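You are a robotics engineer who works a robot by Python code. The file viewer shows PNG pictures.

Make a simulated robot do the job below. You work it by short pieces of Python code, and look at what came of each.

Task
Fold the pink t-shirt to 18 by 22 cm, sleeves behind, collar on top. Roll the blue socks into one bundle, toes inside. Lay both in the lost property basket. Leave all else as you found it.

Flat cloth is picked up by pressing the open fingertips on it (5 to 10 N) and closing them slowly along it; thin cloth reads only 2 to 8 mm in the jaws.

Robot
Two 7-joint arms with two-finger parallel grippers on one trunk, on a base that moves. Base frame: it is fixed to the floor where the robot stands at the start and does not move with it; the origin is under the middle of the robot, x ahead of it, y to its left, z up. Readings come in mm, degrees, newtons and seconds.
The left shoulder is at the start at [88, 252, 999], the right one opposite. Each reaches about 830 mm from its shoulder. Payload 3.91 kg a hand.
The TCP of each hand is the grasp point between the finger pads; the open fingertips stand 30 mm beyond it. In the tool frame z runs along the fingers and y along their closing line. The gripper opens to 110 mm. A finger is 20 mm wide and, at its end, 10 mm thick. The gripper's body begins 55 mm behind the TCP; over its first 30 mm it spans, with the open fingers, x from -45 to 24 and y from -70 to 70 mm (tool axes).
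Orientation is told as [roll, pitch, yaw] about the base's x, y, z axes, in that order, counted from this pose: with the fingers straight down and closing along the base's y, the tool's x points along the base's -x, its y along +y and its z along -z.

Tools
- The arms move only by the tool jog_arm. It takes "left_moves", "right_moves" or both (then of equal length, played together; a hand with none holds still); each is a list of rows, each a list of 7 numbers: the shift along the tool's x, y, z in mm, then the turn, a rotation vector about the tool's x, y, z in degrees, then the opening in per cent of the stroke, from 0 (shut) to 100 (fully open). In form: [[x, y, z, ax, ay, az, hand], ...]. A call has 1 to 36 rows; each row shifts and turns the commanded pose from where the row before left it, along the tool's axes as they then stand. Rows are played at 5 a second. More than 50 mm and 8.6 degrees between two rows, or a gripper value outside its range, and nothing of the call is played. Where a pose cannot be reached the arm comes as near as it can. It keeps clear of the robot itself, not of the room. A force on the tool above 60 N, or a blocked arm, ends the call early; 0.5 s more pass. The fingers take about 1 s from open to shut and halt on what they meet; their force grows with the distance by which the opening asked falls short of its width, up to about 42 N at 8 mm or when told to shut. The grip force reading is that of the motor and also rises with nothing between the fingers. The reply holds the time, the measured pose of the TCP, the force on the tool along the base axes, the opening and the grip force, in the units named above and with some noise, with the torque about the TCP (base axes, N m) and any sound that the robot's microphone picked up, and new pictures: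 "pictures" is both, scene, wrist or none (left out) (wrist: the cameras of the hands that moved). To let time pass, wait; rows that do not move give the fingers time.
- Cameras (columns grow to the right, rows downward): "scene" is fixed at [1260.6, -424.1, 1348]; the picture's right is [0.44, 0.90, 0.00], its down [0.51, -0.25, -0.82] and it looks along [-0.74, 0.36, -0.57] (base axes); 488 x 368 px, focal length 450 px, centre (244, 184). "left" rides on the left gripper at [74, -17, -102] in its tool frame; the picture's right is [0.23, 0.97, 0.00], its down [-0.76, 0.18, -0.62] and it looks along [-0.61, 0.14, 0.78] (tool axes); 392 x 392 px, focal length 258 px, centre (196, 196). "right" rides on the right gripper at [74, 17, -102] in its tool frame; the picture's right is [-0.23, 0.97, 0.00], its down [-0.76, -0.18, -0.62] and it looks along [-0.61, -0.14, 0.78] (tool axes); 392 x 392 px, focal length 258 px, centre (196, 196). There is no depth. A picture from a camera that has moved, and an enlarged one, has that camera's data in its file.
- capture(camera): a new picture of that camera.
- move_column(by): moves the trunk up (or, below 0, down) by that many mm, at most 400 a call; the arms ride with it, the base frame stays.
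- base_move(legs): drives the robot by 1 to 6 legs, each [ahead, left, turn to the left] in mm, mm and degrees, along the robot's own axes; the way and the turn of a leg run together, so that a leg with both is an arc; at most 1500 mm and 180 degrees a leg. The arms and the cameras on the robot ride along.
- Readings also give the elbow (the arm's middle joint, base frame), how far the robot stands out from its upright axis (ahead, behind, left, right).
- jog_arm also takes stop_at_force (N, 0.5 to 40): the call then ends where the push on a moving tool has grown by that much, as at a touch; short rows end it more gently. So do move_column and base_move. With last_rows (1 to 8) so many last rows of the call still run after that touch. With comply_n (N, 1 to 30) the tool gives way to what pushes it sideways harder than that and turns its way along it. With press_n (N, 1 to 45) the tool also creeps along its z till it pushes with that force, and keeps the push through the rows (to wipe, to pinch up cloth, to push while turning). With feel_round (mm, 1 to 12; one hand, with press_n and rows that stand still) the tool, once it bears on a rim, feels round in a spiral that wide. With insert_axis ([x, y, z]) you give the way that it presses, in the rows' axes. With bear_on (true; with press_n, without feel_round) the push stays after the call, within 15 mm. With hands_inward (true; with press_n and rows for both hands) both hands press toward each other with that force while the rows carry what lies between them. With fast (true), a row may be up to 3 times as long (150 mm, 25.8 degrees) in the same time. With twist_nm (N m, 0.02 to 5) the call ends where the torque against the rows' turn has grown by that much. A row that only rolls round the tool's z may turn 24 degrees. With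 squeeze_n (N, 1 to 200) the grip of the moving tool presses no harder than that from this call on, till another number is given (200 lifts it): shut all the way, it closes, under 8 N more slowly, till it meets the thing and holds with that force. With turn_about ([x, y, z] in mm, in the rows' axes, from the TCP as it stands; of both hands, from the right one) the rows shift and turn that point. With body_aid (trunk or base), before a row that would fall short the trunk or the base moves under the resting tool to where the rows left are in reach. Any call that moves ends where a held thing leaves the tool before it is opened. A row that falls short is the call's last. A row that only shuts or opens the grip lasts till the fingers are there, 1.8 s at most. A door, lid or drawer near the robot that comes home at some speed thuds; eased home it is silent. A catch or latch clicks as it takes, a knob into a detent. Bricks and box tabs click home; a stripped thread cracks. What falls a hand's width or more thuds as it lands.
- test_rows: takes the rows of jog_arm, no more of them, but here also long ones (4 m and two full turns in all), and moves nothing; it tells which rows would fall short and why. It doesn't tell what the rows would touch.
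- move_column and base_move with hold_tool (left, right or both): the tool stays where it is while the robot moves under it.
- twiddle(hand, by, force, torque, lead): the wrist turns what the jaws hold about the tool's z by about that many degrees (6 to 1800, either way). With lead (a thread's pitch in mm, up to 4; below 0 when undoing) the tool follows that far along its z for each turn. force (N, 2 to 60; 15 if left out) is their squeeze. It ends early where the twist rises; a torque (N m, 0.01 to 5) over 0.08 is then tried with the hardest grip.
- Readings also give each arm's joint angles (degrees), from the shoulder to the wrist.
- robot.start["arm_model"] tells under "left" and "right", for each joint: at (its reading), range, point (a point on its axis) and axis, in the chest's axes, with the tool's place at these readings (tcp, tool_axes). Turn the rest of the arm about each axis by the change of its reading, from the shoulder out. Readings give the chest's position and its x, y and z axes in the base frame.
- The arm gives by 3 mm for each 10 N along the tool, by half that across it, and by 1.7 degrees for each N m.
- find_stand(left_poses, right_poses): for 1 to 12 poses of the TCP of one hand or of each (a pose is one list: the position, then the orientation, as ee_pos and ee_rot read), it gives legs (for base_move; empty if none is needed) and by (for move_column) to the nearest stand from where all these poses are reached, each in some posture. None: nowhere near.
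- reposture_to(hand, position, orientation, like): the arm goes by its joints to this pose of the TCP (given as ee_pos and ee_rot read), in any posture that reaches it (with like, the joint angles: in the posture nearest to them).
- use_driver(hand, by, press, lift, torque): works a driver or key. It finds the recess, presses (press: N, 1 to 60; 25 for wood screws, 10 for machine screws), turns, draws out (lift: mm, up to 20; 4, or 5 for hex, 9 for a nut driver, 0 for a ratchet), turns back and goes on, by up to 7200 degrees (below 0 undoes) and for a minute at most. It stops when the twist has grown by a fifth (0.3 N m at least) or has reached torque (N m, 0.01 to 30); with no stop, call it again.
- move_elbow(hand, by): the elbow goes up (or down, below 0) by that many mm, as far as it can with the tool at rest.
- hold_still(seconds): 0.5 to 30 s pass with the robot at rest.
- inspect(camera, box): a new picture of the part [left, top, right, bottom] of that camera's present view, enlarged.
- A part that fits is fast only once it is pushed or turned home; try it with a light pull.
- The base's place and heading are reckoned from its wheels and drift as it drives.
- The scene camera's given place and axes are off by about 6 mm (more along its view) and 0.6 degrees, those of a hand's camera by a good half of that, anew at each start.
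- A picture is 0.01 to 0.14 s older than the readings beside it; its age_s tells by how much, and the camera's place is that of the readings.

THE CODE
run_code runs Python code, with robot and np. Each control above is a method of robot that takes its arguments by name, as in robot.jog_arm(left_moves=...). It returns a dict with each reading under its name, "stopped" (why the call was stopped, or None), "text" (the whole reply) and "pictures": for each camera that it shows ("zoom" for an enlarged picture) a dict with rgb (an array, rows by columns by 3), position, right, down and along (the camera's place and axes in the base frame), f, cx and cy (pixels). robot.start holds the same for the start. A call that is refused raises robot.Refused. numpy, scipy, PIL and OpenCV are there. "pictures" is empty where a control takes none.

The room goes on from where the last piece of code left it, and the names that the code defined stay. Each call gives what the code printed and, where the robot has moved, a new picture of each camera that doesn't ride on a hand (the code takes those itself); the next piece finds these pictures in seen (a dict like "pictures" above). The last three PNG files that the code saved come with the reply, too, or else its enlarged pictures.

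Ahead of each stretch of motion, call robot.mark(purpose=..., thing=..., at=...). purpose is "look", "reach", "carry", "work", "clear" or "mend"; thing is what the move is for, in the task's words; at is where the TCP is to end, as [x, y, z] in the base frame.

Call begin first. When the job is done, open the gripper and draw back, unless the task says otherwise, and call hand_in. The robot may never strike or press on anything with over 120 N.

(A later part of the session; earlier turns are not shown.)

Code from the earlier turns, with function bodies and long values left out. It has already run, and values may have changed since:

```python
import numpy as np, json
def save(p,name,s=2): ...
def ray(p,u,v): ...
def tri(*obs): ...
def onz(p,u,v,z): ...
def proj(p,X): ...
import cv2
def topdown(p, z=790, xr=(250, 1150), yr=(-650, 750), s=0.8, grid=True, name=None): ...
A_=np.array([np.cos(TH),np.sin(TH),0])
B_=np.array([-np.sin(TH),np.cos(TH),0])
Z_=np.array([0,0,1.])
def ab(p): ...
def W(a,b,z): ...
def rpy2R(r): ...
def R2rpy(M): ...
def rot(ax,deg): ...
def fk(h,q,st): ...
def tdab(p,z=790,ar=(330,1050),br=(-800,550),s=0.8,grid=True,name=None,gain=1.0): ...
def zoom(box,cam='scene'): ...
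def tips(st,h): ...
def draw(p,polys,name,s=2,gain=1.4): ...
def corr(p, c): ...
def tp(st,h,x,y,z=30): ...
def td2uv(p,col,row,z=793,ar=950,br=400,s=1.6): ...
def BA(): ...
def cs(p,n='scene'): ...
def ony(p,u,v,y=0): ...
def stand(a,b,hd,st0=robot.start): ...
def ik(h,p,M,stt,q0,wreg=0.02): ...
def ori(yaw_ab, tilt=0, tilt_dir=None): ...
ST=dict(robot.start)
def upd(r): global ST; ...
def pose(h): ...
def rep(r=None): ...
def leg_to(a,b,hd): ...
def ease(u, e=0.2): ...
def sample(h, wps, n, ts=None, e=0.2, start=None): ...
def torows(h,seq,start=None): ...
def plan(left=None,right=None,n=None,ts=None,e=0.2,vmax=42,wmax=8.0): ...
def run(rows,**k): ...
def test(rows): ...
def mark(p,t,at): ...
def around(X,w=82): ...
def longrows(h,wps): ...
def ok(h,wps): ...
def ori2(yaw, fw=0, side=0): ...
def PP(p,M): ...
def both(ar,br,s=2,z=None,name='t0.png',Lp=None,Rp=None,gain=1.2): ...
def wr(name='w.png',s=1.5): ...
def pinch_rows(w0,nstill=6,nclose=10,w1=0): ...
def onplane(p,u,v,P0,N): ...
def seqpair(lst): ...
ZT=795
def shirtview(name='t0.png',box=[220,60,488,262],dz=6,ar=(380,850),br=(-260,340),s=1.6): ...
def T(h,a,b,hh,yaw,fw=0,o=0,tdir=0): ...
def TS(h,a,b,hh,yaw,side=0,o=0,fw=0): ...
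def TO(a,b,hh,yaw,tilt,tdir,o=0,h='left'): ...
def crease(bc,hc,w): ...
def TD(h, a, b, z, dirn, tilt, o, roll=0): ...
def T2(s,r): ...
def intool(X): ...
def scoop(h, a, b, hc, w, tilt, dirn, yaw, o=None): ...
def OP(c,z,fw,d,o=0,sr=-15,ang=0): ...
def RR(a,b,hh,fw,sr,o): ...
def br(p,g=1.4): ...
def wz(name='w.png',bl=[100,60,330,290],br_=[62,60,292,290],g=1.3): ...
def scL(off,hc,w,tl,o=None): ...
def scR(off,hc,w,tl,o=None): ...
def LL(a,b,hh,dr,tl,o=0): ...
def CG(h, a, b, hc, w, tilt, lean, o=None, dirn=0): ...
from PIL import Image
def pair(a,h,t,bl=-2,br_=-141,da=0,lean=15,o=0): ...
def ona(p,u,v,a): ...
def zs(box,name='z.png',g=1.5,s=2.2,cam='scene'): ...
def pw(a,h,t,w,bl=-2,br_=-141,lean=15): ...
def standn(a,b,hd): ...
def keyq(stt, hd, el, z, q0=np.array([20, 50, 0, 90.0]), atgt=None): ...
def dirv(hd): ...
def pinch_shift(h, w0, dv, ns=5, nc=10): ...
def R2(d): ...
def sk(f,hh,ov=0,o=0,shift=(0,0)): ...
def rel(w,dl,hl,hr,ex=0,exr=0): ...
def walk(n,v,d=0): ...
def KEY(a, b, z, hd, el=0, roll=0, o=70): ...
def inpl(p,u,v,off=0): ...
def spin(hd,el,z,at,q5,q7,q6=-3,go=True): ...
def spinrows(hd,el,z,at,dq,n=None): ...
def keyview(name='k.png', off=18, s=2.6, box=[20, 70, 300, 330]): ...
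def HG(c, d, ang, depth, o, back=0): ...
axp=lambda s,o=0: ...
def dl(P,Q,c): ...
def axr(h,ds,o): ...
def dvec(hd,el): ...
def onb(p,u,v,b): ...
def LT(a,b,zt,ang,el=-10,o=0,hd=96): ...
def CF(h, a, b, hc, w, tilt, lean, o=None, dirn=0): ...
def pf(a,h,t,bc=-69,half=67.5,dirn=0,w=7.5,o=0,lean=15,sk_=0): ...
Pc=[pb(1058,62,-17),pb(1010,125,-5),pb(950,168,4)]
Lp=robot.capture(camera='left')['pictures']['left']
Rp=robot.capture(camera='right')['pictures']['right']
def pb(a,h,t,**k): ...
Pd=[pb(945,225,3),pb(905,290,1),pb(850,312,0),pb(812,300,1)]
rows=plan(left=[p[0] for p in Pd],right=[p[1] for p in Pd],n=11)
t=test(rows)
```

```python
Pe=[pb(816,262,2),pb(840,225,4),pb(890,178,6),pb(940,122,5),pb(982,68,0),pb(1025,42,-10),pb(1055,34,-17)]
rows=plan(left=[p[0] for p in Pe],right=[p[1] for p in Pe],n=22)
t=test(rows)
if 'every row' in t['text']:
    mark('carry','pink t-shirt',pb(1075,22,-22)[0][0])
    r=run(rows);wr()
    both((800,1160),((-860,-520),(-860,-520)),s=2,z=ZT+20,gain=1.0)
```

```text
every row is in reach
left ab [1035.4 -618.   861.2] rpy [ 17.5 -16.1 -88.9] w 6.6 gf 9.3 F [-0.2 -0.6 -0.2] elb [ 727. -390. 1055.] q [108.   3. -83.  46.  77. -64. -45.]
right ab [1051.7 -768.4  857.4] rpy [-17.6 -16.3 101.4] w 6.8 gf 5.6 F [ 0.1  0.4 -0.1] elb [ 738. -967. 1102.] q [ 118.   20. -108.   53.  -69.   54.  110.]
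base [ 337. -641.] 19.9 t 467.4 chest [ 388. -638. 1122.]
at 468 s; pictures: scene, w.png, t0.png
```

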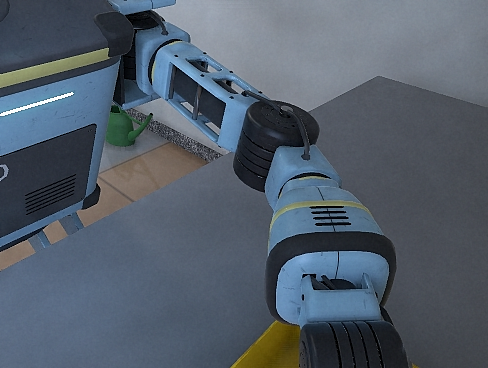

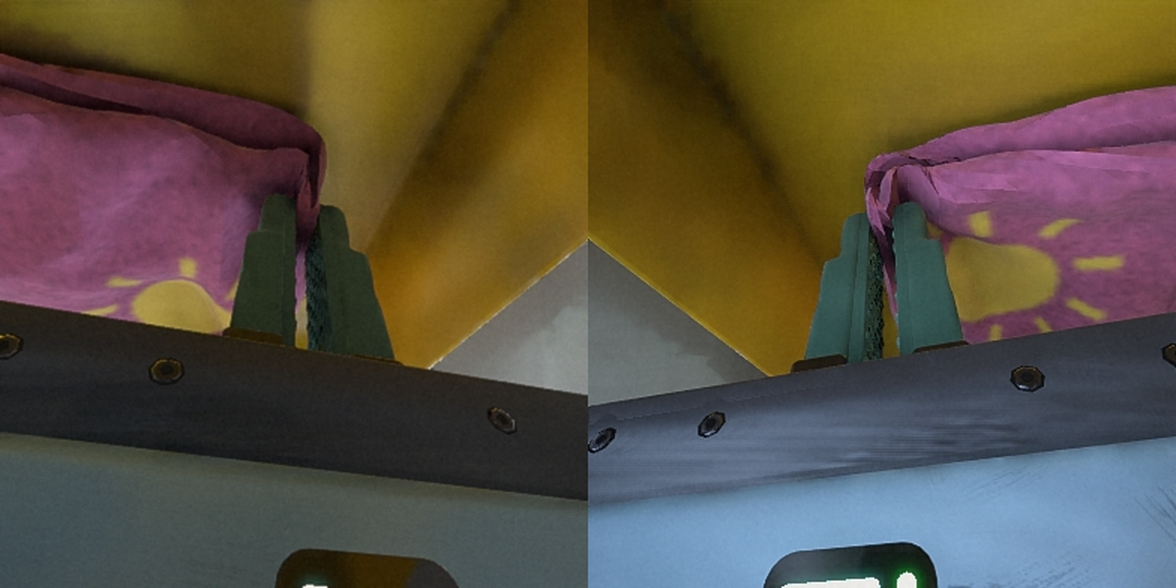

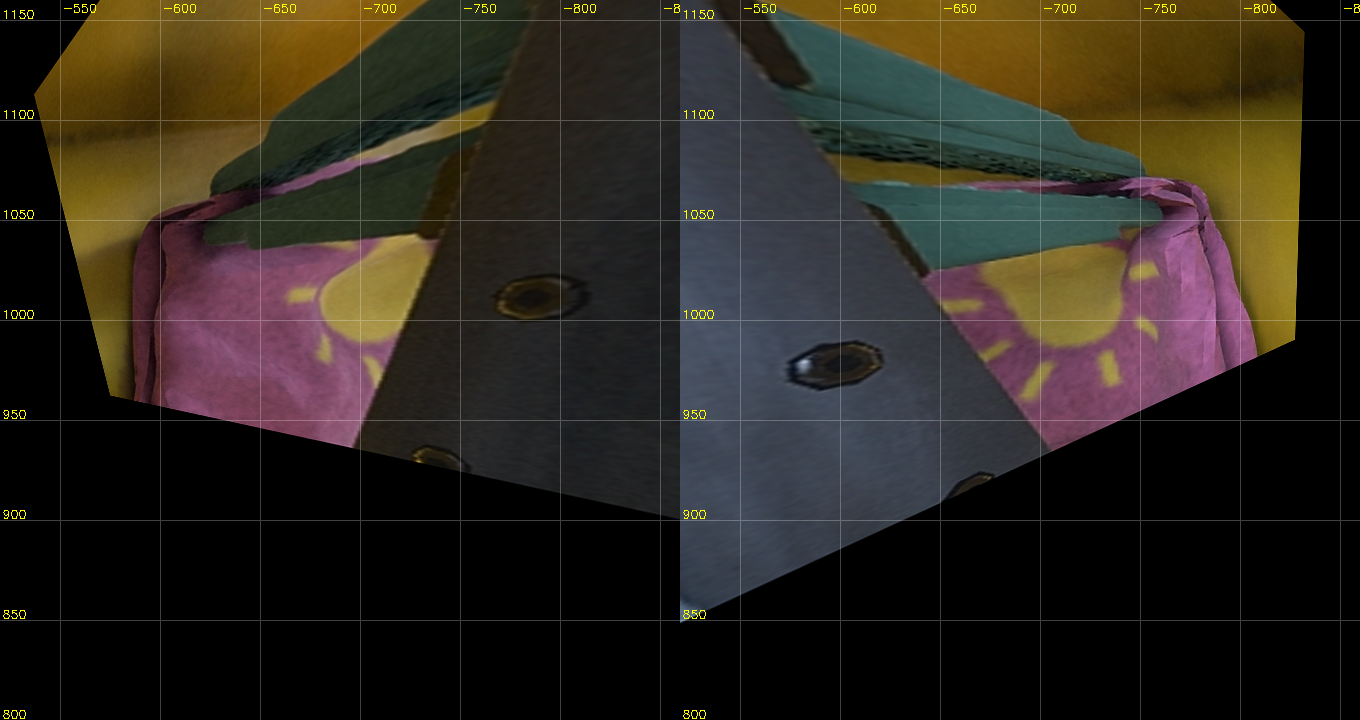

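```python
def pn_(a,h,t,w,o=None,half=67.5,lean=17,bc=None):
    e=dirv(96.5);bc=-699+0.114*(a-990) if bc is None else bc
    return (CG('left',a+e[0]*half,bc+e[1]*half,h,w,t,lean,o=o,dirn=6.5),CG('right',a-e[0]*half,bc-e[1]*half,h,w,t,lean,o=o,dirn=6.5))
Pf=[pb(1063,32,-19),pb(1073,29,-21),pb(1081,25,-23),pb(1083,22,-23)]
Pg=[pn_(1076.5,19.5,23,7,o=0),pn_(1076.5,19.5,23,14),pn_(1076.5,20,23,20),pn_(1077,21,23,23),pn_(1080,25,24,23),pn_(1082,32,24,23),pn_(1082,44,24,23),pn_(1076,64,22,26),pn_(1060,92,19,34),pn_(1036,120,15,44),pn_(1010,144,11,54),pn_(988,160,7,62),pn_(974,168,4,68),pn_(968,170,3,70)]
P=Pf+Pg
rows={'left_moves':torows('left',[p[0] for p in P]),'right_moves':torows('right',[p[1] for p in P])}
t=test(rows)
if 'every row' in t['text']:
    r=run({k_:v[:4] for k_,v in rows.items()})
    mark('clear','pink t-shirt',P[-1][0][0])
    r=run({'left_moves':torows('left',[p[0] for p in Pg]),'right_moves':torows('right',[p[1] for p in Pg])});wr()
    both((820,1160),((-880,-520),(-880,-520)),s=2,z=ZT+15,gain=1.0)
```

```text
every row is in reach
left ab [1058.8 -614.3  847. ] rpy [ 24.3 -15.9 -90.4] w 6.6 gf 9.8 F [-0.4 -1.2  1.2] elb [ 725. -397. 1046.] q [107.   1. -84.  42.  73. -57. -47.]
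right ab [1076.3 -765.6  844.4] rpy [-24.  -15.7 103.4] w 7.0 gf 6.2 F [-0.3  0.7  1.7] elb [ 740. -954. 1086.] q [ 116.   18. -107.   47.  -71.   48.  106.]
base [ 337. -641.] 19.9 t 468.9 chest [ 388. -638. 1122.]
left ab [ 993.7 -622.4 1000.2] rpy [  2.8 -16.6 -84.2] w 70.7 gf 0.1 F [-0.2  0.1  0. ] elb [ 731. -393. 1128.] q [120.   2. -76.  46.  90. -87. -42.]
right ab [1010.2 -773.5  997.6] rpy [ -3.2 -16.9  97.5] w 71.1 gf 0.1 F [0.1 0.1 0.1] elb [ 731. -969. 1178.] q [ 132.   21. -106.   53.  -59.   79.  114.]
base [ 337. -641.] 19.9 t 472.6 chest [ 388. -638. 1122.]
at 473 s; pictures: scene, w.png, t0.png
```

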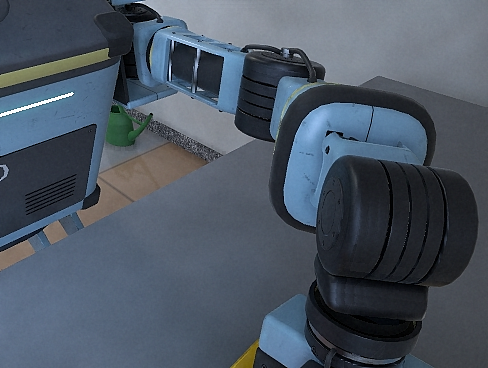

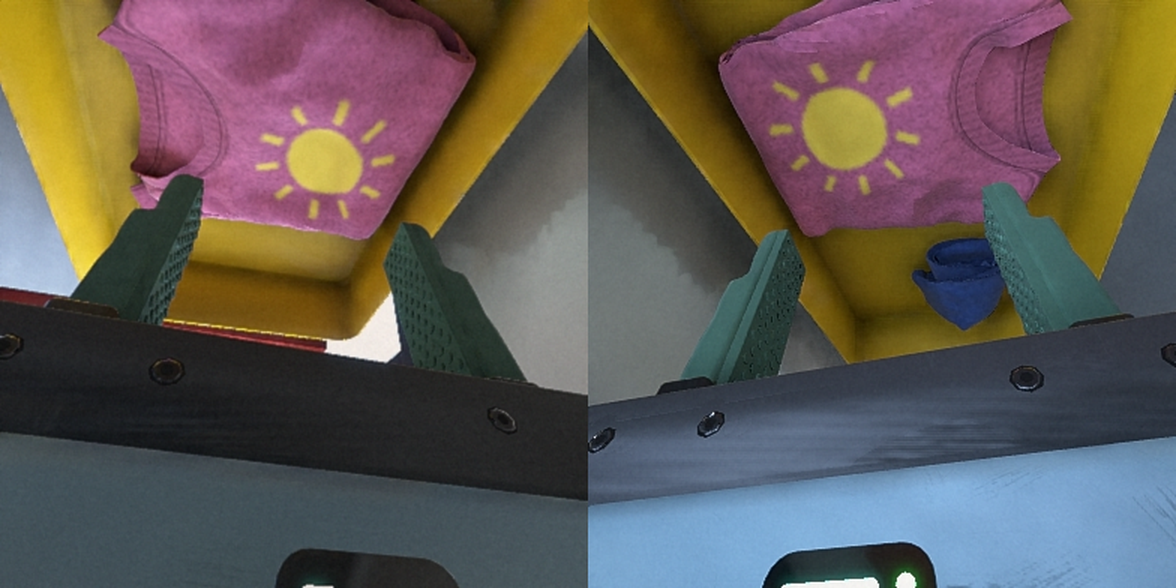

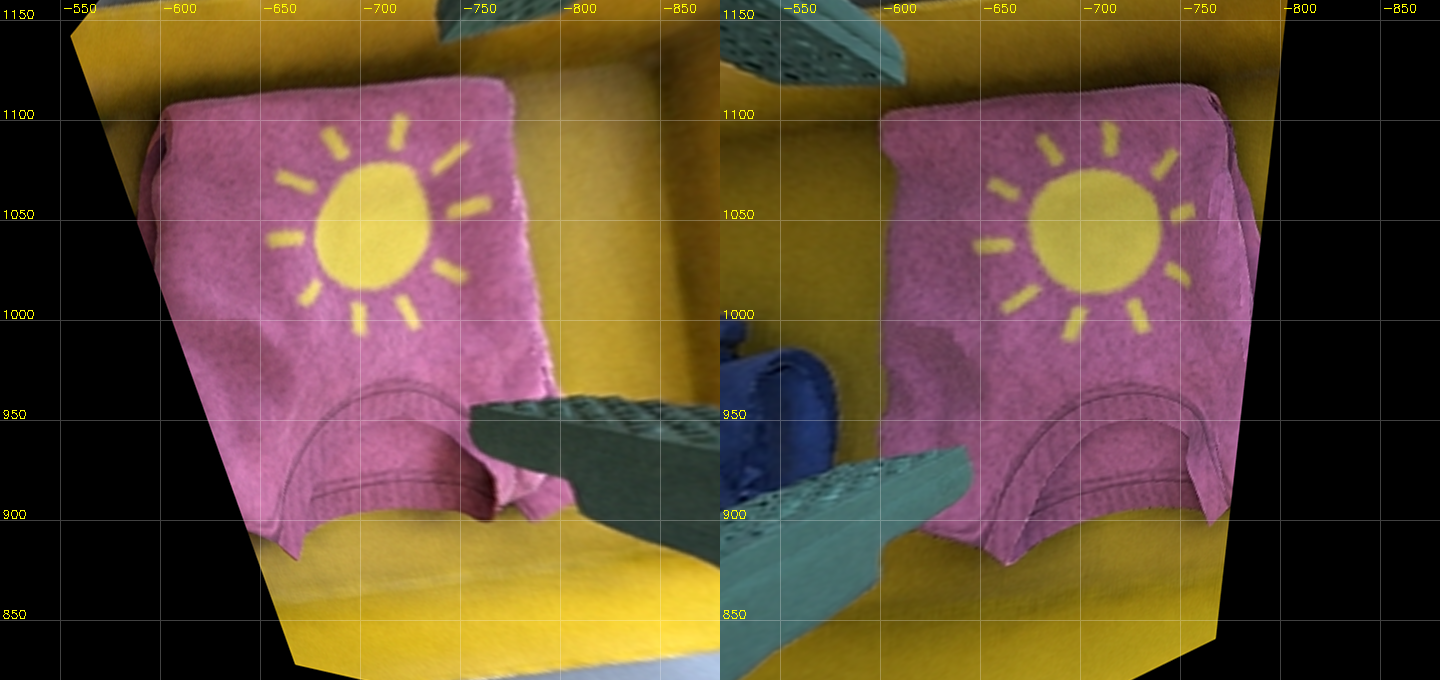

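```python
def ps_(h,a,b,hh,o,lean=15,t=0):
    sg=1 if h=='left' else -1
    M=ori(6.5-90*sg,t,6.5)@rot([0,1,0],-lean);z0=800 if h=='left' else 797
    return (W(a,b,z0+hh)-30*M[:,2],M,o)
L=[ps_('left',980,-575,140,95,14,3)];R=[ps_('right',985,-828,140,95,12,3)]
rows=plan(left=L,right=R,n=5)
t=test(rows)
if 'every row' in t['text']:
    mark('reach','pink t-shirt',ps_('right',985,-828,10,95)[0])
    r=run(rows);wr()
    both((820,1160),((-860,-500),(-880,-520)),s=2,z=ZT+13,gain=1.0)
    Lp=robot.capture(camera='left')['pictures']['left'];Rp=robot.capture(camera='right')['pictures']['right'];print(ab(Lp['position']).round(),ab(Rp['position']).round())
```

```text
every row is in reach
left ab [ 977.6 -567.5  968.4] rpy [  3.1 -14.4 -84.2] w 94.9 gf 0.1 F [-0.2 -0.5 -0.3] elb [ 727. -329. 1103.] q [116.  13. -76.  61.  88. -87. -38.]
right ab [ 985.  -834.6  965.8] rpy [ -2.9 -12.1  96.9] w 94.9 gf 0.1 F [0.3 0.1 0.2] elb [  712. -1025.  1177.] q [ 133.   31. -110.   67.  -64.   76.  116.]
base [ 337. -641.] 19.9 t 474.0 chest [ 388. -638. 1122.]
[ 946. -473. 1048.] [ 974. -929. 1048.]
at 474 s; pictures: scene, w.png, t0.png
```

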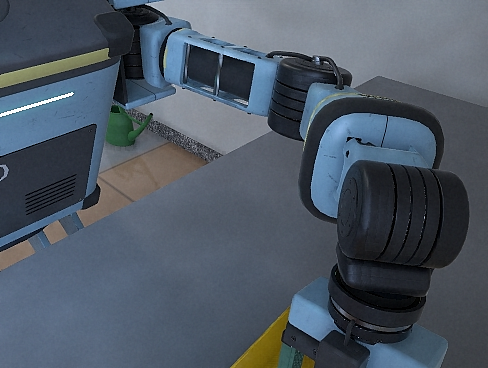

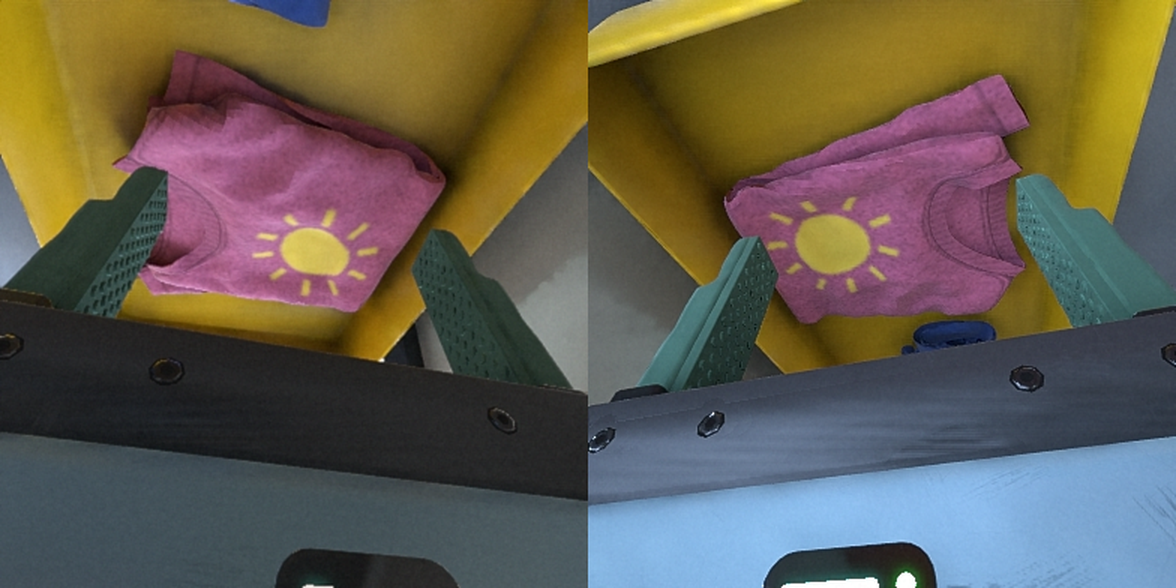

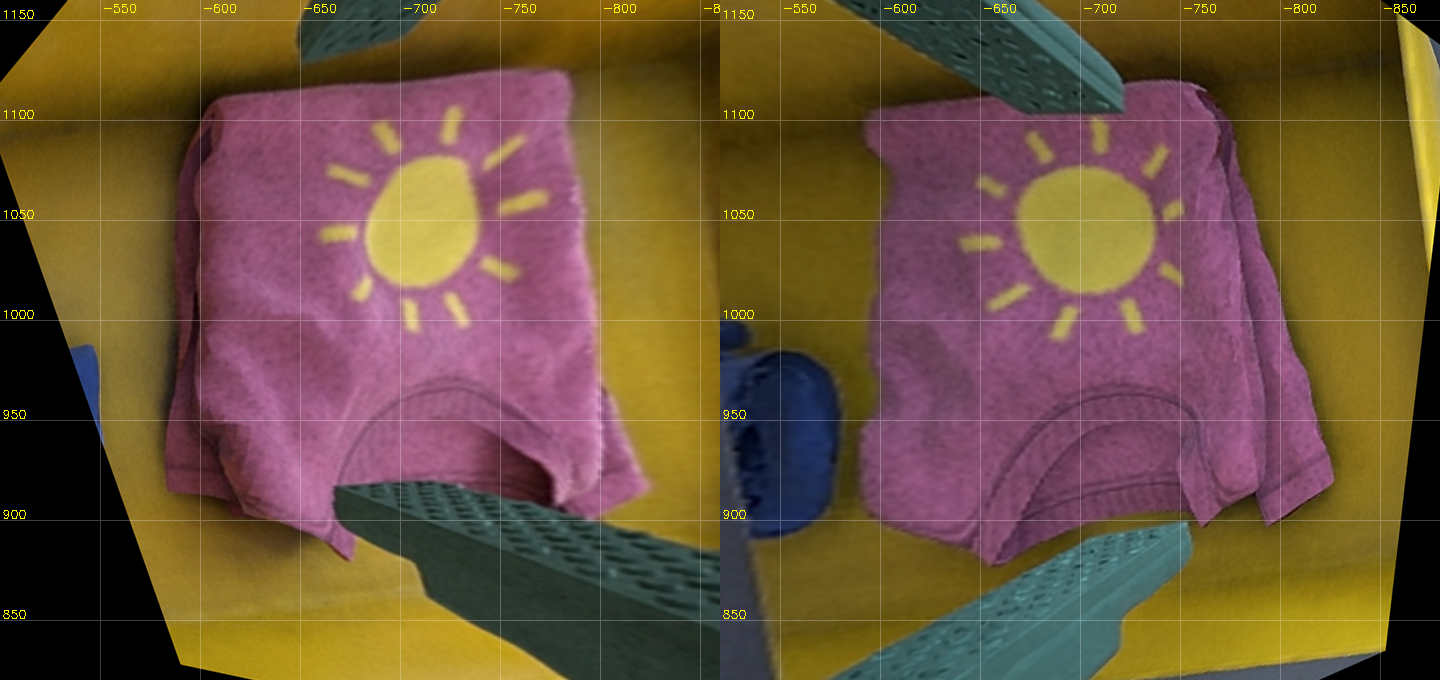

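```python
e_=dirv(96.5);f_=dirv(6.5);C0=np.array([990,-699.])
def bk(h,u,v,zt,o=72,lean=14,yaw=0,t=0):
    # fingertips' middle at basket coordinates (u along its depth from C0, v to the left), height zt
    sg=1 if h=='left' else -1
    M=ori(6.5+yaw-90*sg,t,6.5+yaw)@rot([0,1,0],-lean);xy=C0+u*f_+v*e_
    return (W(xy[0],xy[1],zt)-30*M[:,2],M,o)
L=[bk('left',-14,130,870,80,13,-5),bk('left',-14,129,813,72,13,-8)]
R=[bk('right',-14,-130,868,80,12,6),bk('right',-14,-127,810,72,12,10)]
for w in (L[-1],R[-1]):
    print([ab(w[0]+w[1]@np.array([0,s*41,30])).round() for s in(-1,1)])
rows=plan(left=L,right=R,n=9)
t=test(rows)
if 'every row' in t['text']:
    mark('mend','pink t-shirt',L[-1][0])
    r=run(rows)
    r=run({'left_moves':[[0,0,0,0,0,0,72/1.1]]*5,'right_moves':[[0,0,0,0,0,0,72/1.1]]*5},press_n=2.5)
    wr()
    for h in('left','right'): print(h,[ab(x).round(1).tolist() for x in tips(ST,h).reshape(-1,3) if x[2]<tips(ST,h)[...,2].min()+1.2])
```

```text
[array([ 921., -571.,  813.]), array([1002., -573.,  813.])]
[array([1030., -815.,  810.]), array([ 951., -838.,  810.])]
every row is in reach
left ab [ 961.7 -565.3  841.9] rpy [  0.  -12.8 -91.2] w 72.9 gf 0.1 F [-0.2 -0.  -0.2] elb [ 720. -333. 1040.] q [105.  12. -80.  59.  85. -80. -48.]
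right ab [ 991.8 -832.3  839.5] rpy [ 1.000e-01 -1.180e+01  1.068e+02] w 72.8 gf 0.0 F [ 0.6 -0.1  0.1] elb [ 731. -992. 1103.] q [ 119.   25. -110.   54.  -66.   72.  100.]
base [ 337. -641.] 19.9 t 476.3 chest [ 388. -638. 1122.]
left ab [ 961.9 -566.3  837. ] rpy [ -0.  -12.8 -91.5] w 72.9 gf 0.1 F [-0.5  0.1 -0.2] elb [ 720. -335. 1038.] q [105.  12. -80.  58.  84. -80. -49.]
right ab [ 991.9 -831.8  835. ] rpy [ 1.000e-01 -1.180e+01  1.068e+02] w 72.8 gf 0.0 F [ 0.1 -0.   0.4] elb [ 731. -991. 1101.] q [ 119.   24. -110.   54.  -66.   72.  100.]
base [ 337. -641.] 19.9 t 477.7 chest [ 388. -638. 1122.]
left [[925.5, -562.2, 805.5], [915.5, -561.9, 805.5], [998.4, -564.1, 805.5], [1008.4, -564.4, 805.5]]
right [[1027.7, -824.8, 803.5], [1037.3, -821.9, 803.5], [958.1, -845.9, 803.7], [948.5, -848.8, 803.7]]
at 478 s; pictures: scene, w.png
```

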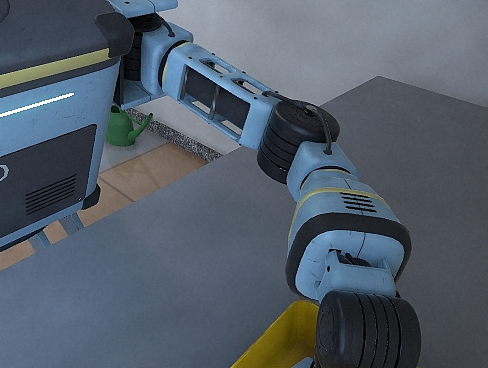

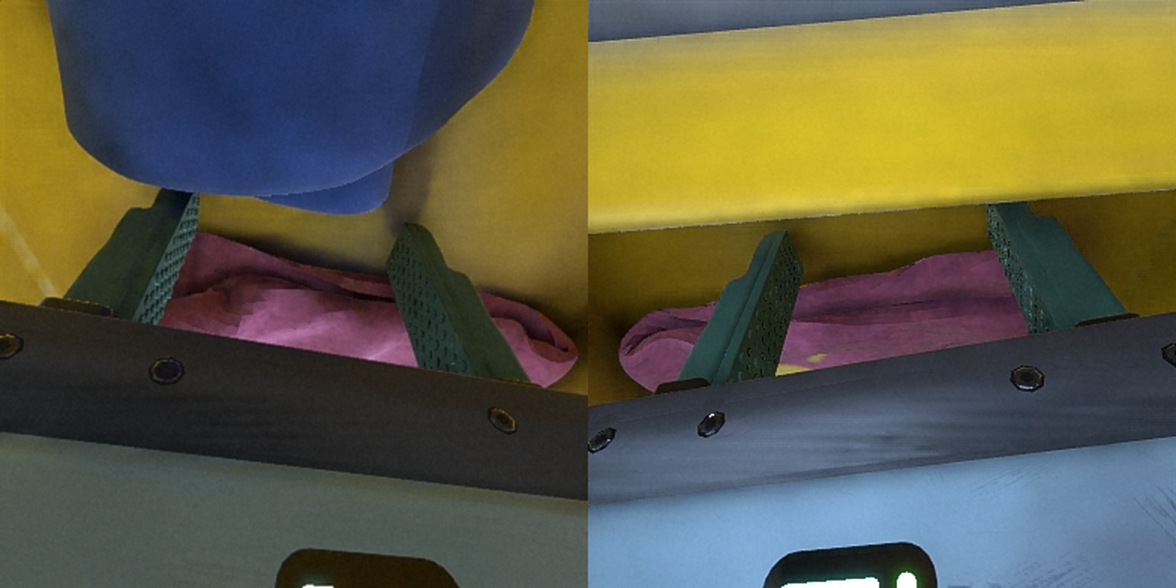

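```python
def shiftrows(h,dv,n,o):
    p,M=pose(h);v=M.T@(dv[0]*A_+dv[1]*B_)/n
    return [[*(float(x) for x in v),0,0,0,o/1.1]]*n
rows={'left_moves':shiftrows('left',(9,-2),3,72)+[[0,0,0,0,0,0,72/1.1]]*4,'right_moves':shiftrows('right',(-19,-3),3,72)+[[0,0,0,0,0,0,72/1.1]]*4}
r=run(rows,press_n=2.5)
for h in('left','right'): print(h,[ab(x).round(1).tolist() for x in tips(ST,h).reshape(-1,3) if x[2]<tips(ST,h)[...,2].min()+1.2])
wr()
```

```text
left ab [ 970.9 -569.5  832.9] rpy [ -0.  -12.8 -91.5] w 72.8 gf 0.1 F [1.4 0.3 3.9] elb [ 722. -349. 1037.] q [105.  10. -80.  53.  84. -80. -52.]
right ab [ 972.4 -833.6  829.6] rpy [  0.2 -11.8 106.8] w 72.9 gf 0.5 F [-0.  -1.4  2.2] elb [  725. -1011.  1104.] q [ 119.   28. -111.   62.  -68.   69.  103.]
base [ 337. -641.] 19.9 t 479.5 chest [ 388. -638. 1122.]
left [[934.6, -565.5, 801.4], [924.6, -565.2, 801.4], [1007.4, -567.4, 801.4], [1017.4, -567.6, 801.4]]
right [[1008.2, -826.6, 798.1], [1017.8, -823.7, 798.0], [938.5, -847.7, 798.3], [928.9, -850.6, 798.3]]
at 480 s; pictures: scene, w.png
```

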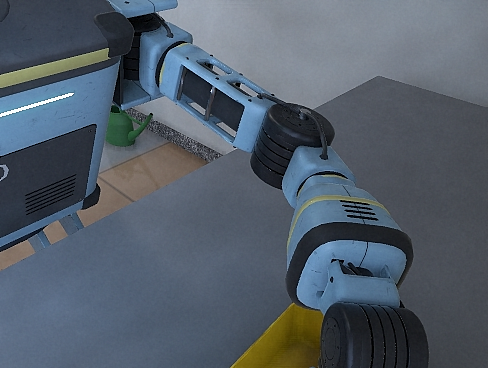

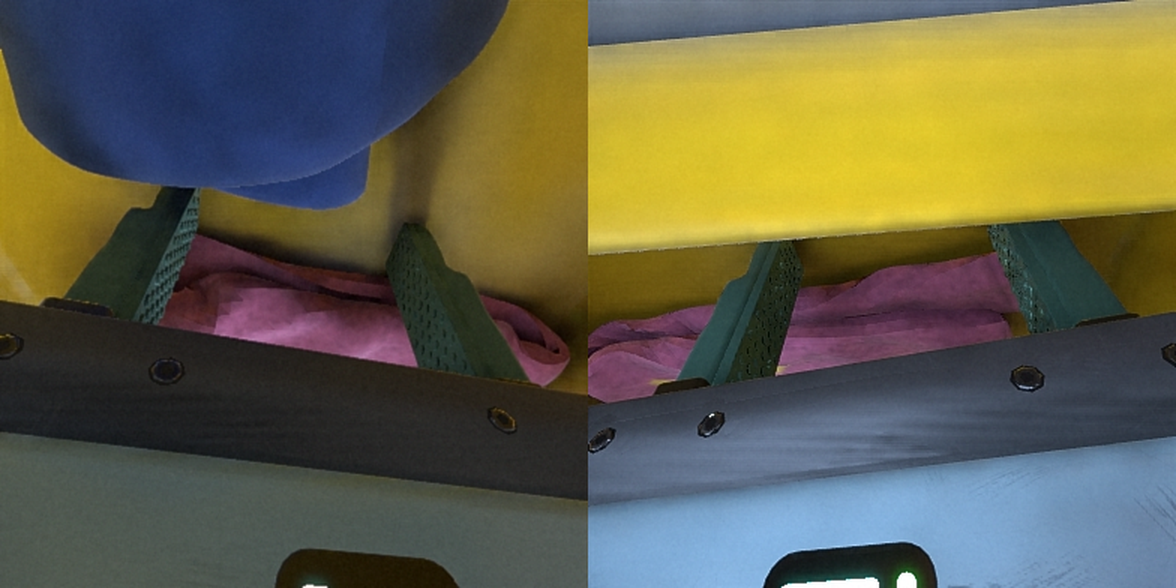

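```python
def uv(h):
    p,M=pose(h);x=ab(p+30*M[:,2]);d=x[:2]-C0;return np.round([d@f_,d@e_,x[2]],1)
print(uv('left'),uv('right'))
uL,vL,_=uv('left');uR,vR,_=uv('right')
n=12;L=[];R=[]
for i in range(n+2):
    s=np.clip(i/n,0,1);s=s*s*(3-2*s)*0.4+s*0.6
    L.append(bk('left',uL,vL+(88-vL)*s,805.2,72,13,-8+9*s));R.append(bk('right',uR,vR+(-80-vR)*s,801.8,72,12,10-11*s))
rows={'left_moves':torows('left',L),'right_moves':torows('right',R)}
t=test(rows)
if 'every row' in t['text']:
    mark('mend','pink t-shirt',L[-1][0])
    r=run(rows);wr();print(uv('left'),uv('right'))
```

```text
[ -5.2 124.2 803.6] [ -33.9 -125.7  800.2]
every row is in reach
left ab [ 974.2 -606.5  833.2] rpy [ -0.1 -12.9 -82.6] w 71.9 gf 0.1 F [-0.3  0.4 -0.2] elb [ 723. -378. 1037.] q [105.   4. -80.  50.  82. -78. -41.]
right ab [ 965.5 -788.   830.3] rpy [ -0.1 -12.1  95.4] w 71.7 gf 0.0 F [ 0.5 -0.7  0.3] elb [ 729. -998. 1110.] q [ 121.   26. -112.   67.  -69.   64.  122.]
base [ 337. -641.] 19.9 t 482.5 chest [ 388. -638. 1122.]
[ -5.2  87.  804. ] [-34.2 -79.4 801. ]
at 482 s; pictures: scene, w.png
```

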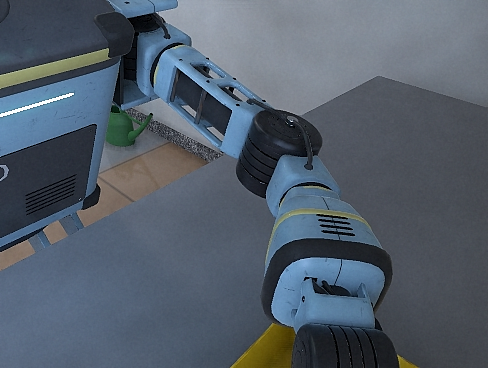

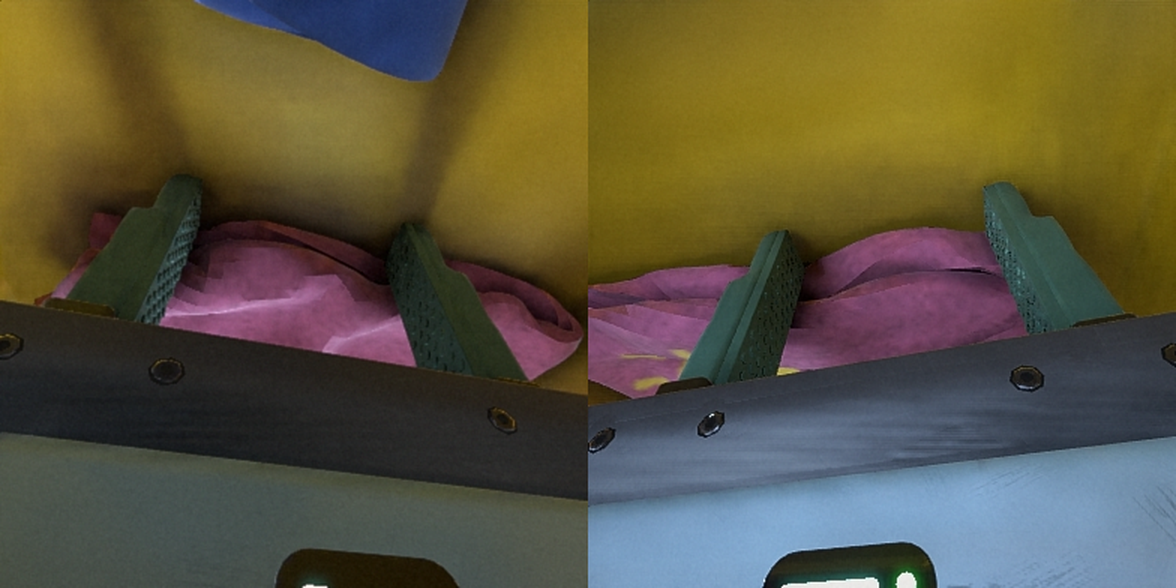

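```python
L=[bk('left',uL,v,z,72,13,1) for v,z in ((90,805.5),(95,806),(102,807),(109,812),(114,828),(117,852),(119,876),(120,890))]
R=[bk('right',uR,v,z,72,12,-1) for v,z in ((-82,802),(-87,802.5),(-94,804),(-101,809),(-106,825),(-109,849),(-111,873),(-112,887))]
rows={'left_moves':torows('left',L),'right_moves':torows('right',R)}
mark('clear','pink t-shirt',L[-1][0])
r=run(rows);wr()
def bview(name='t0.png',z=808,s=2.2):
    out=[]
    for h in('left','right'):
        p=cs(robot.capture(camera=h)['pictures'][h],h)
        us=np.arange(150,-150,-1/s);vs=np.arange(170,-170,-1/s);V,U=np.meshgrid(vs,us)
        xy=C0+U[...,None]*f_+V[...,None]*e_;X=xy[...,:1]*A_+xy[...,1:]*B_+z*Z_
        q=proj(p,X).astype(np.float32);q[((X-p['position'])@p['along'])<=0]=-100
        im=cv2.remap(np.ascontiguousarray(p['rgb']),q[...,0]-.5,q[...,1]-.5,cv2.INTER_CUBIC);ov=im.copy()
        for k_ in range(-150,151,50):
            cv2.line(ov,(int((170-k_)*s),0),(int((170-k_)*s),im.shape[0]),(255,255,255),1);cv2.line(ov,(0,int((150-k_)*s)),(im.shape[1],int((150-k_)*s)),(255,255,255),1)
        im=cv2.addWeighted(im,0.7,ov,0.3,0)
        for k_ in range(-150,151,50):
            cv2.putText(im,str(k_),(int((170-k_)*s)+2,12),0,0.4,(255,255,255),1);cv2.putText(im,str(k_),(2,int((150-k_)*s)-2),0,0.4,(255,255,255),1)
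        d=ab(p['position']);print(h,'cam u,v,z',round((d[:2]-C0)@f_),round((d[:2]-C0)@e_),round(d[2]))
        out.append(im)
    Image.fromarray(np.hstack(out)).save(name)
bview()
```

```text
left ab [ 969.2 -573.   919.4] rpy [  0.2 -13.1 -82.3] w 72.1 gf 0.0 F [-0.  -0.1  0. ] elb [ 726. -335. 1076.] q [111.  12. -77.  60.  86. -86. -37.]
right ab [ 969.3 -820.7  916.2] rpy [ -0.1 -12.2  95.3] w 71.7 gf 0.1 F [0.3 0.1 0.1] elb [  716. -1025.  1152.] q [ 128.   31. -109.   70.  -67.   73.  120.]
base [ 337. -641.] 19.9 t 484.5 chest [ 388. -638. 1122.]
left cam u,v,z -25 220 998
right cam u,v,z -52 -211 1000
at 484 s; pictures: scene, w.png, t0.png
```

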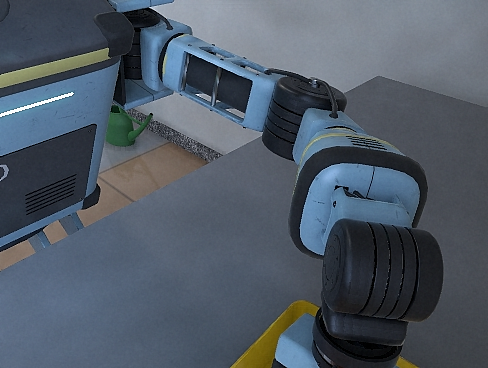

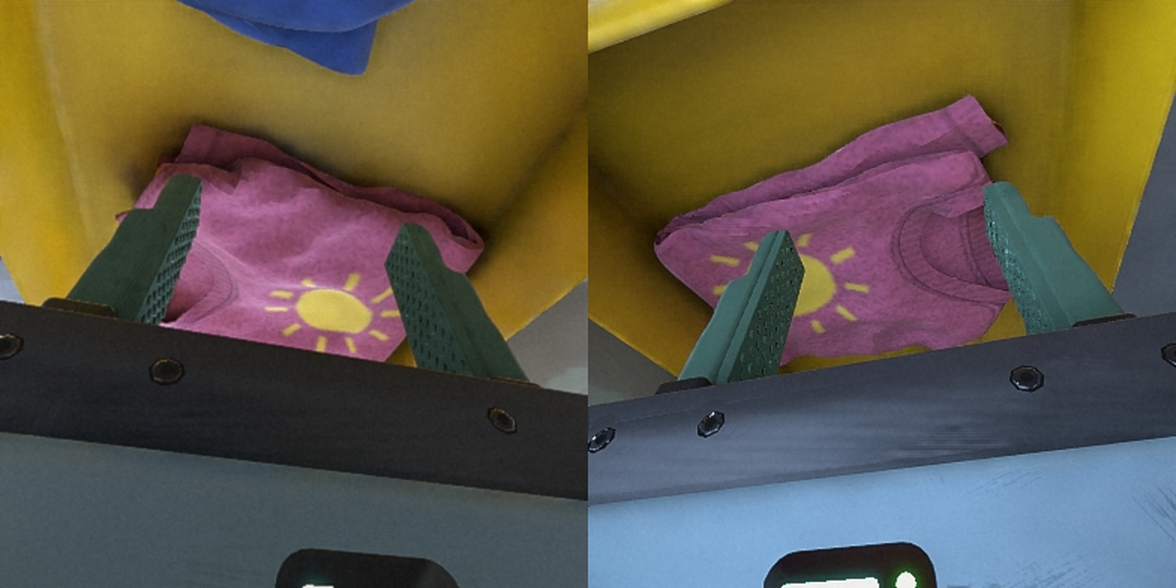

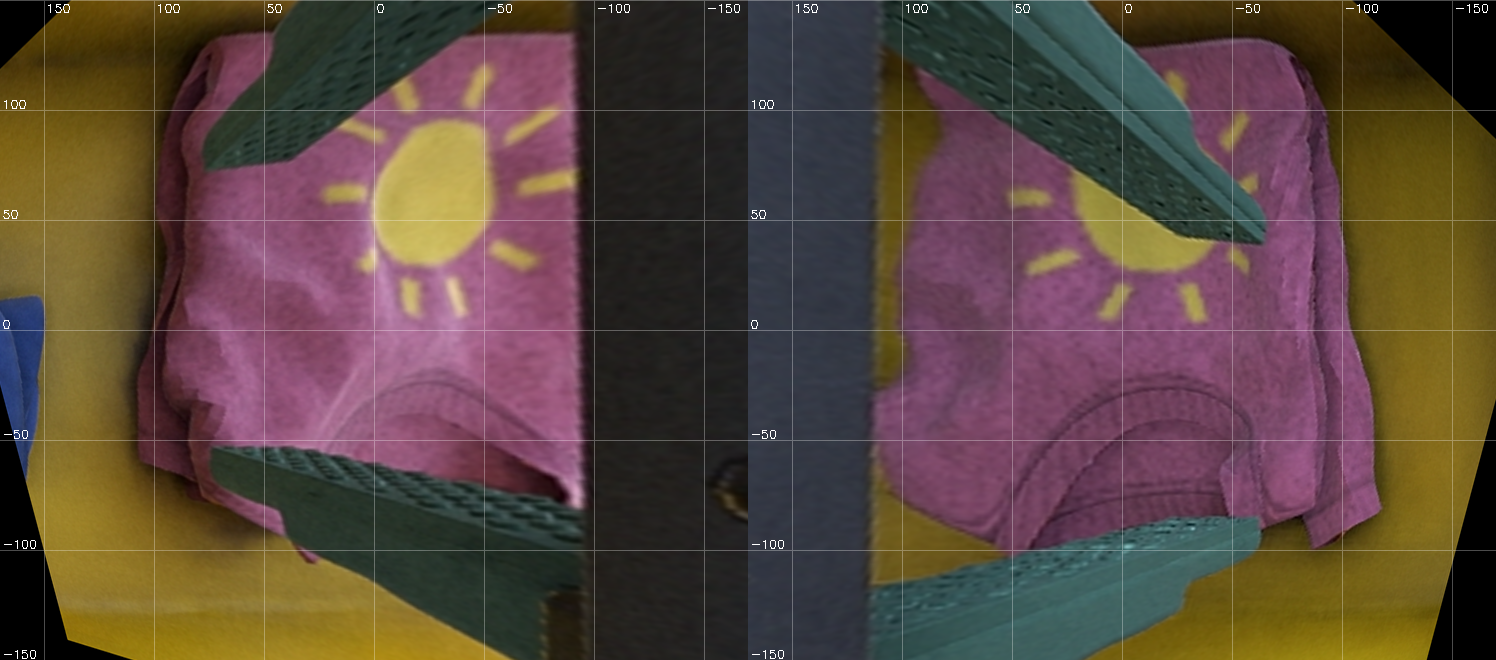

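```python
R=[bk('right',-70,-104,872,36,9,0,-2),bk('right',-100,-95,838,0,5,0,-4)]
rows=plan(right=R,n=7)
t=test(rows)
if 'every row' in t['text']:
    mark('mend','pink t-shirt',bk('right',-100,-95,802,0,5,0,-4)[0])
    r=run(rows);Rz=zs([60,20,330,290],'r.png',1.4,2.4,'right')
    bview(z=803,s=2.2);print(uv('right'))
```

```text
every row is in reach
left ab [ 969.8 -572.7  919.1] rpy [  0.2 -13.1 -82.3] w 72.1 gf 0.1 F [-0.4 -0.2  0. ] elb [ 726. -335. 1076.] q [111.  12. -77.  60.  86. -86. -37.]
right ab [ 904.2 -807.4  868. ] rpy [ 3.9 -4.6 96.7] w 0.0 gf 32.9 F [ 0.3 -0.2  0.3] elb [  713. -1031.  1153.] q [ 129.   32. -116.   85.  -72.   70.  132.]
base [ 337. -641.] 19.9 t 486.3 chest [ 388. -638. 1122.]
left cam u,v,z -24 220 998
right cam u,v,z -105 -179 964
[-99.5 -95.6 838.2]
at 486 s; pictures: scene, r.png, t0.png
```

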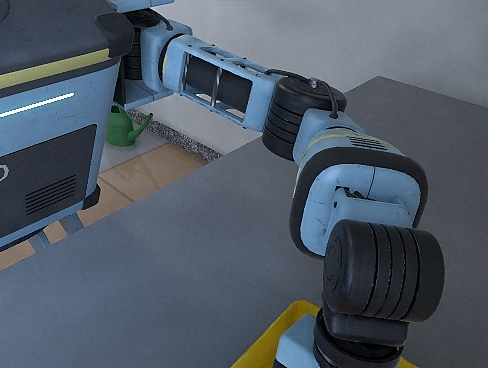

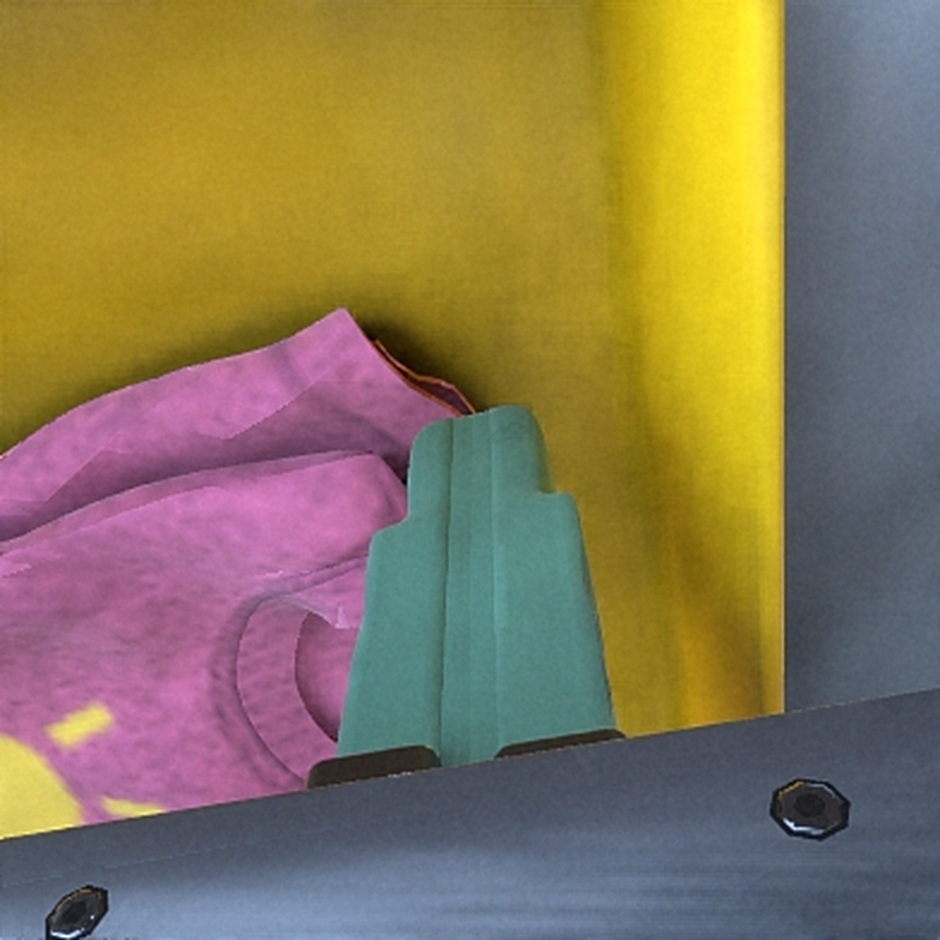

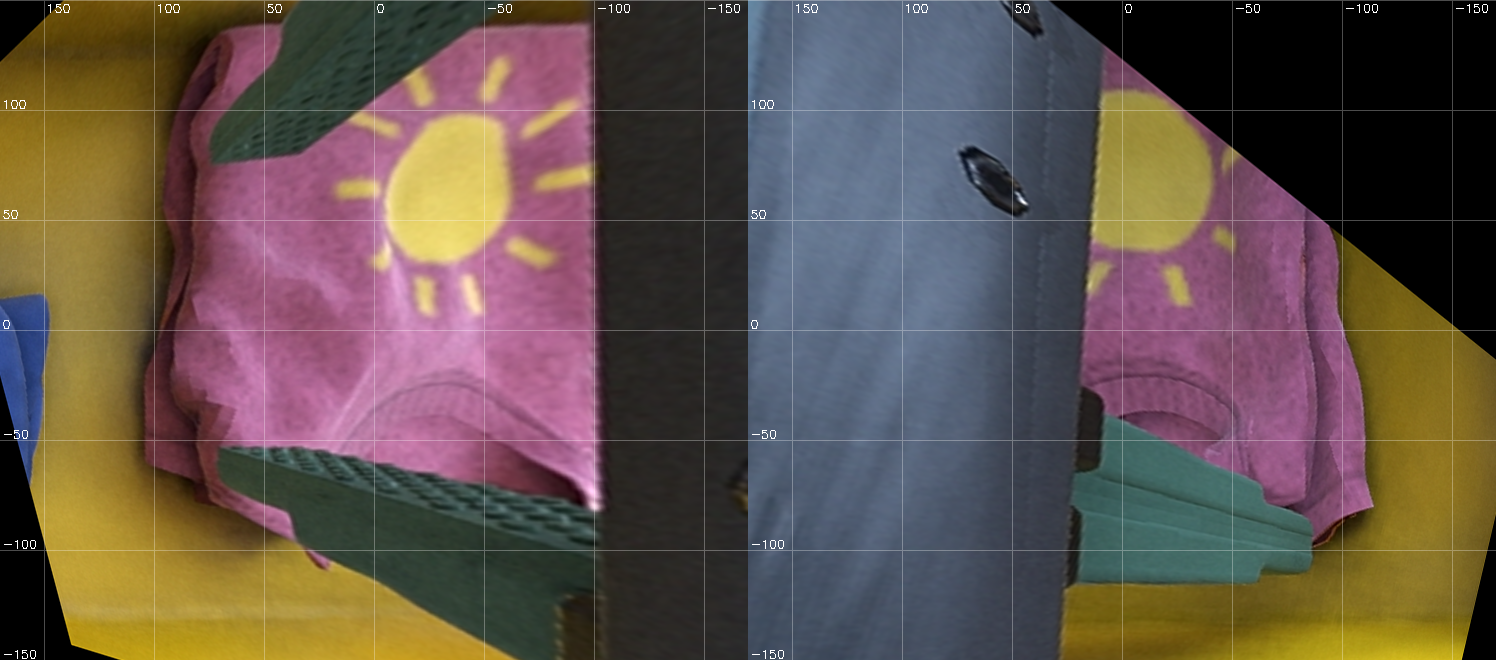

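```python
R=[bk('right',-98,-92,804,0,4,0,-3)]
r=run(plan(right=R,n=4))
p,M=pose('right');dv=e_[0]*A_+e_[1]*B_
st=[0,0,0,0,0,2,4,6,7,7,7,7,7,6,4,2]
rows={'right_moves':[[*(float(x) for x in M.T@dv*s),0,0,0,0] for s in st]}
mark('mend','pink t-shirt',p+59*dv)
r=run(rows,press_n=3);print(uv('right'))
Rz=zs([60,20,330,290],'r.png',1.4,2.4,'right');bview(z=805)
```

```text
left ab [ 969.7 -572.8  919.2] rpy [  0.2 -13.1 -82.3] w 72.1 gf 0.1 F [-0.2 -0.3 -0.1] elb [ 726. -335. 1076.] q [111.  12. -77.  60.  86. -86. -37.]
right ab [ 904.3 -803.7  833.7] rpy [ 3.1 -4.3 96. ] w 0.0 gf 32.5 F [ 0.3 -0.1  0.8] elb [  718. -1025.  1136.] q [ 126.   30. -117.   84.  -75.   67.  134.]
base [ 337. -641.] 19.9 t 487.7 chest [ 388. -638. 1122.]
left ab [ 969.6 -573.   919.3] rpy [  0.2 -13.1 -82.3] w 72.1 gf 0.0 F [-0.6 -0.1 -0.1] elb [ 726. -335. 1076.] q [111.  12. -77.  60.  86. -86. -37.]
right ab [ 898.3 -744.9  832.6] rpy [ 3.  -4.3 95.9] w 0.0 gf 32.7 F [ 0.1 -1.   2.2] elb [ 733. -986. 1133.] q [ 125.   23. -116.   82.  -75.   66.  140.]
base [ 337. -641.] 19.9 t 491.5 chest [ 388. -638. 1122.]
[-97.9 -33.  802.7]
left cam u,v,z -24 220 998
right cam u,v,z -107 -116 929
at 492 s; pictures: scene, r.png, t0.png
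```

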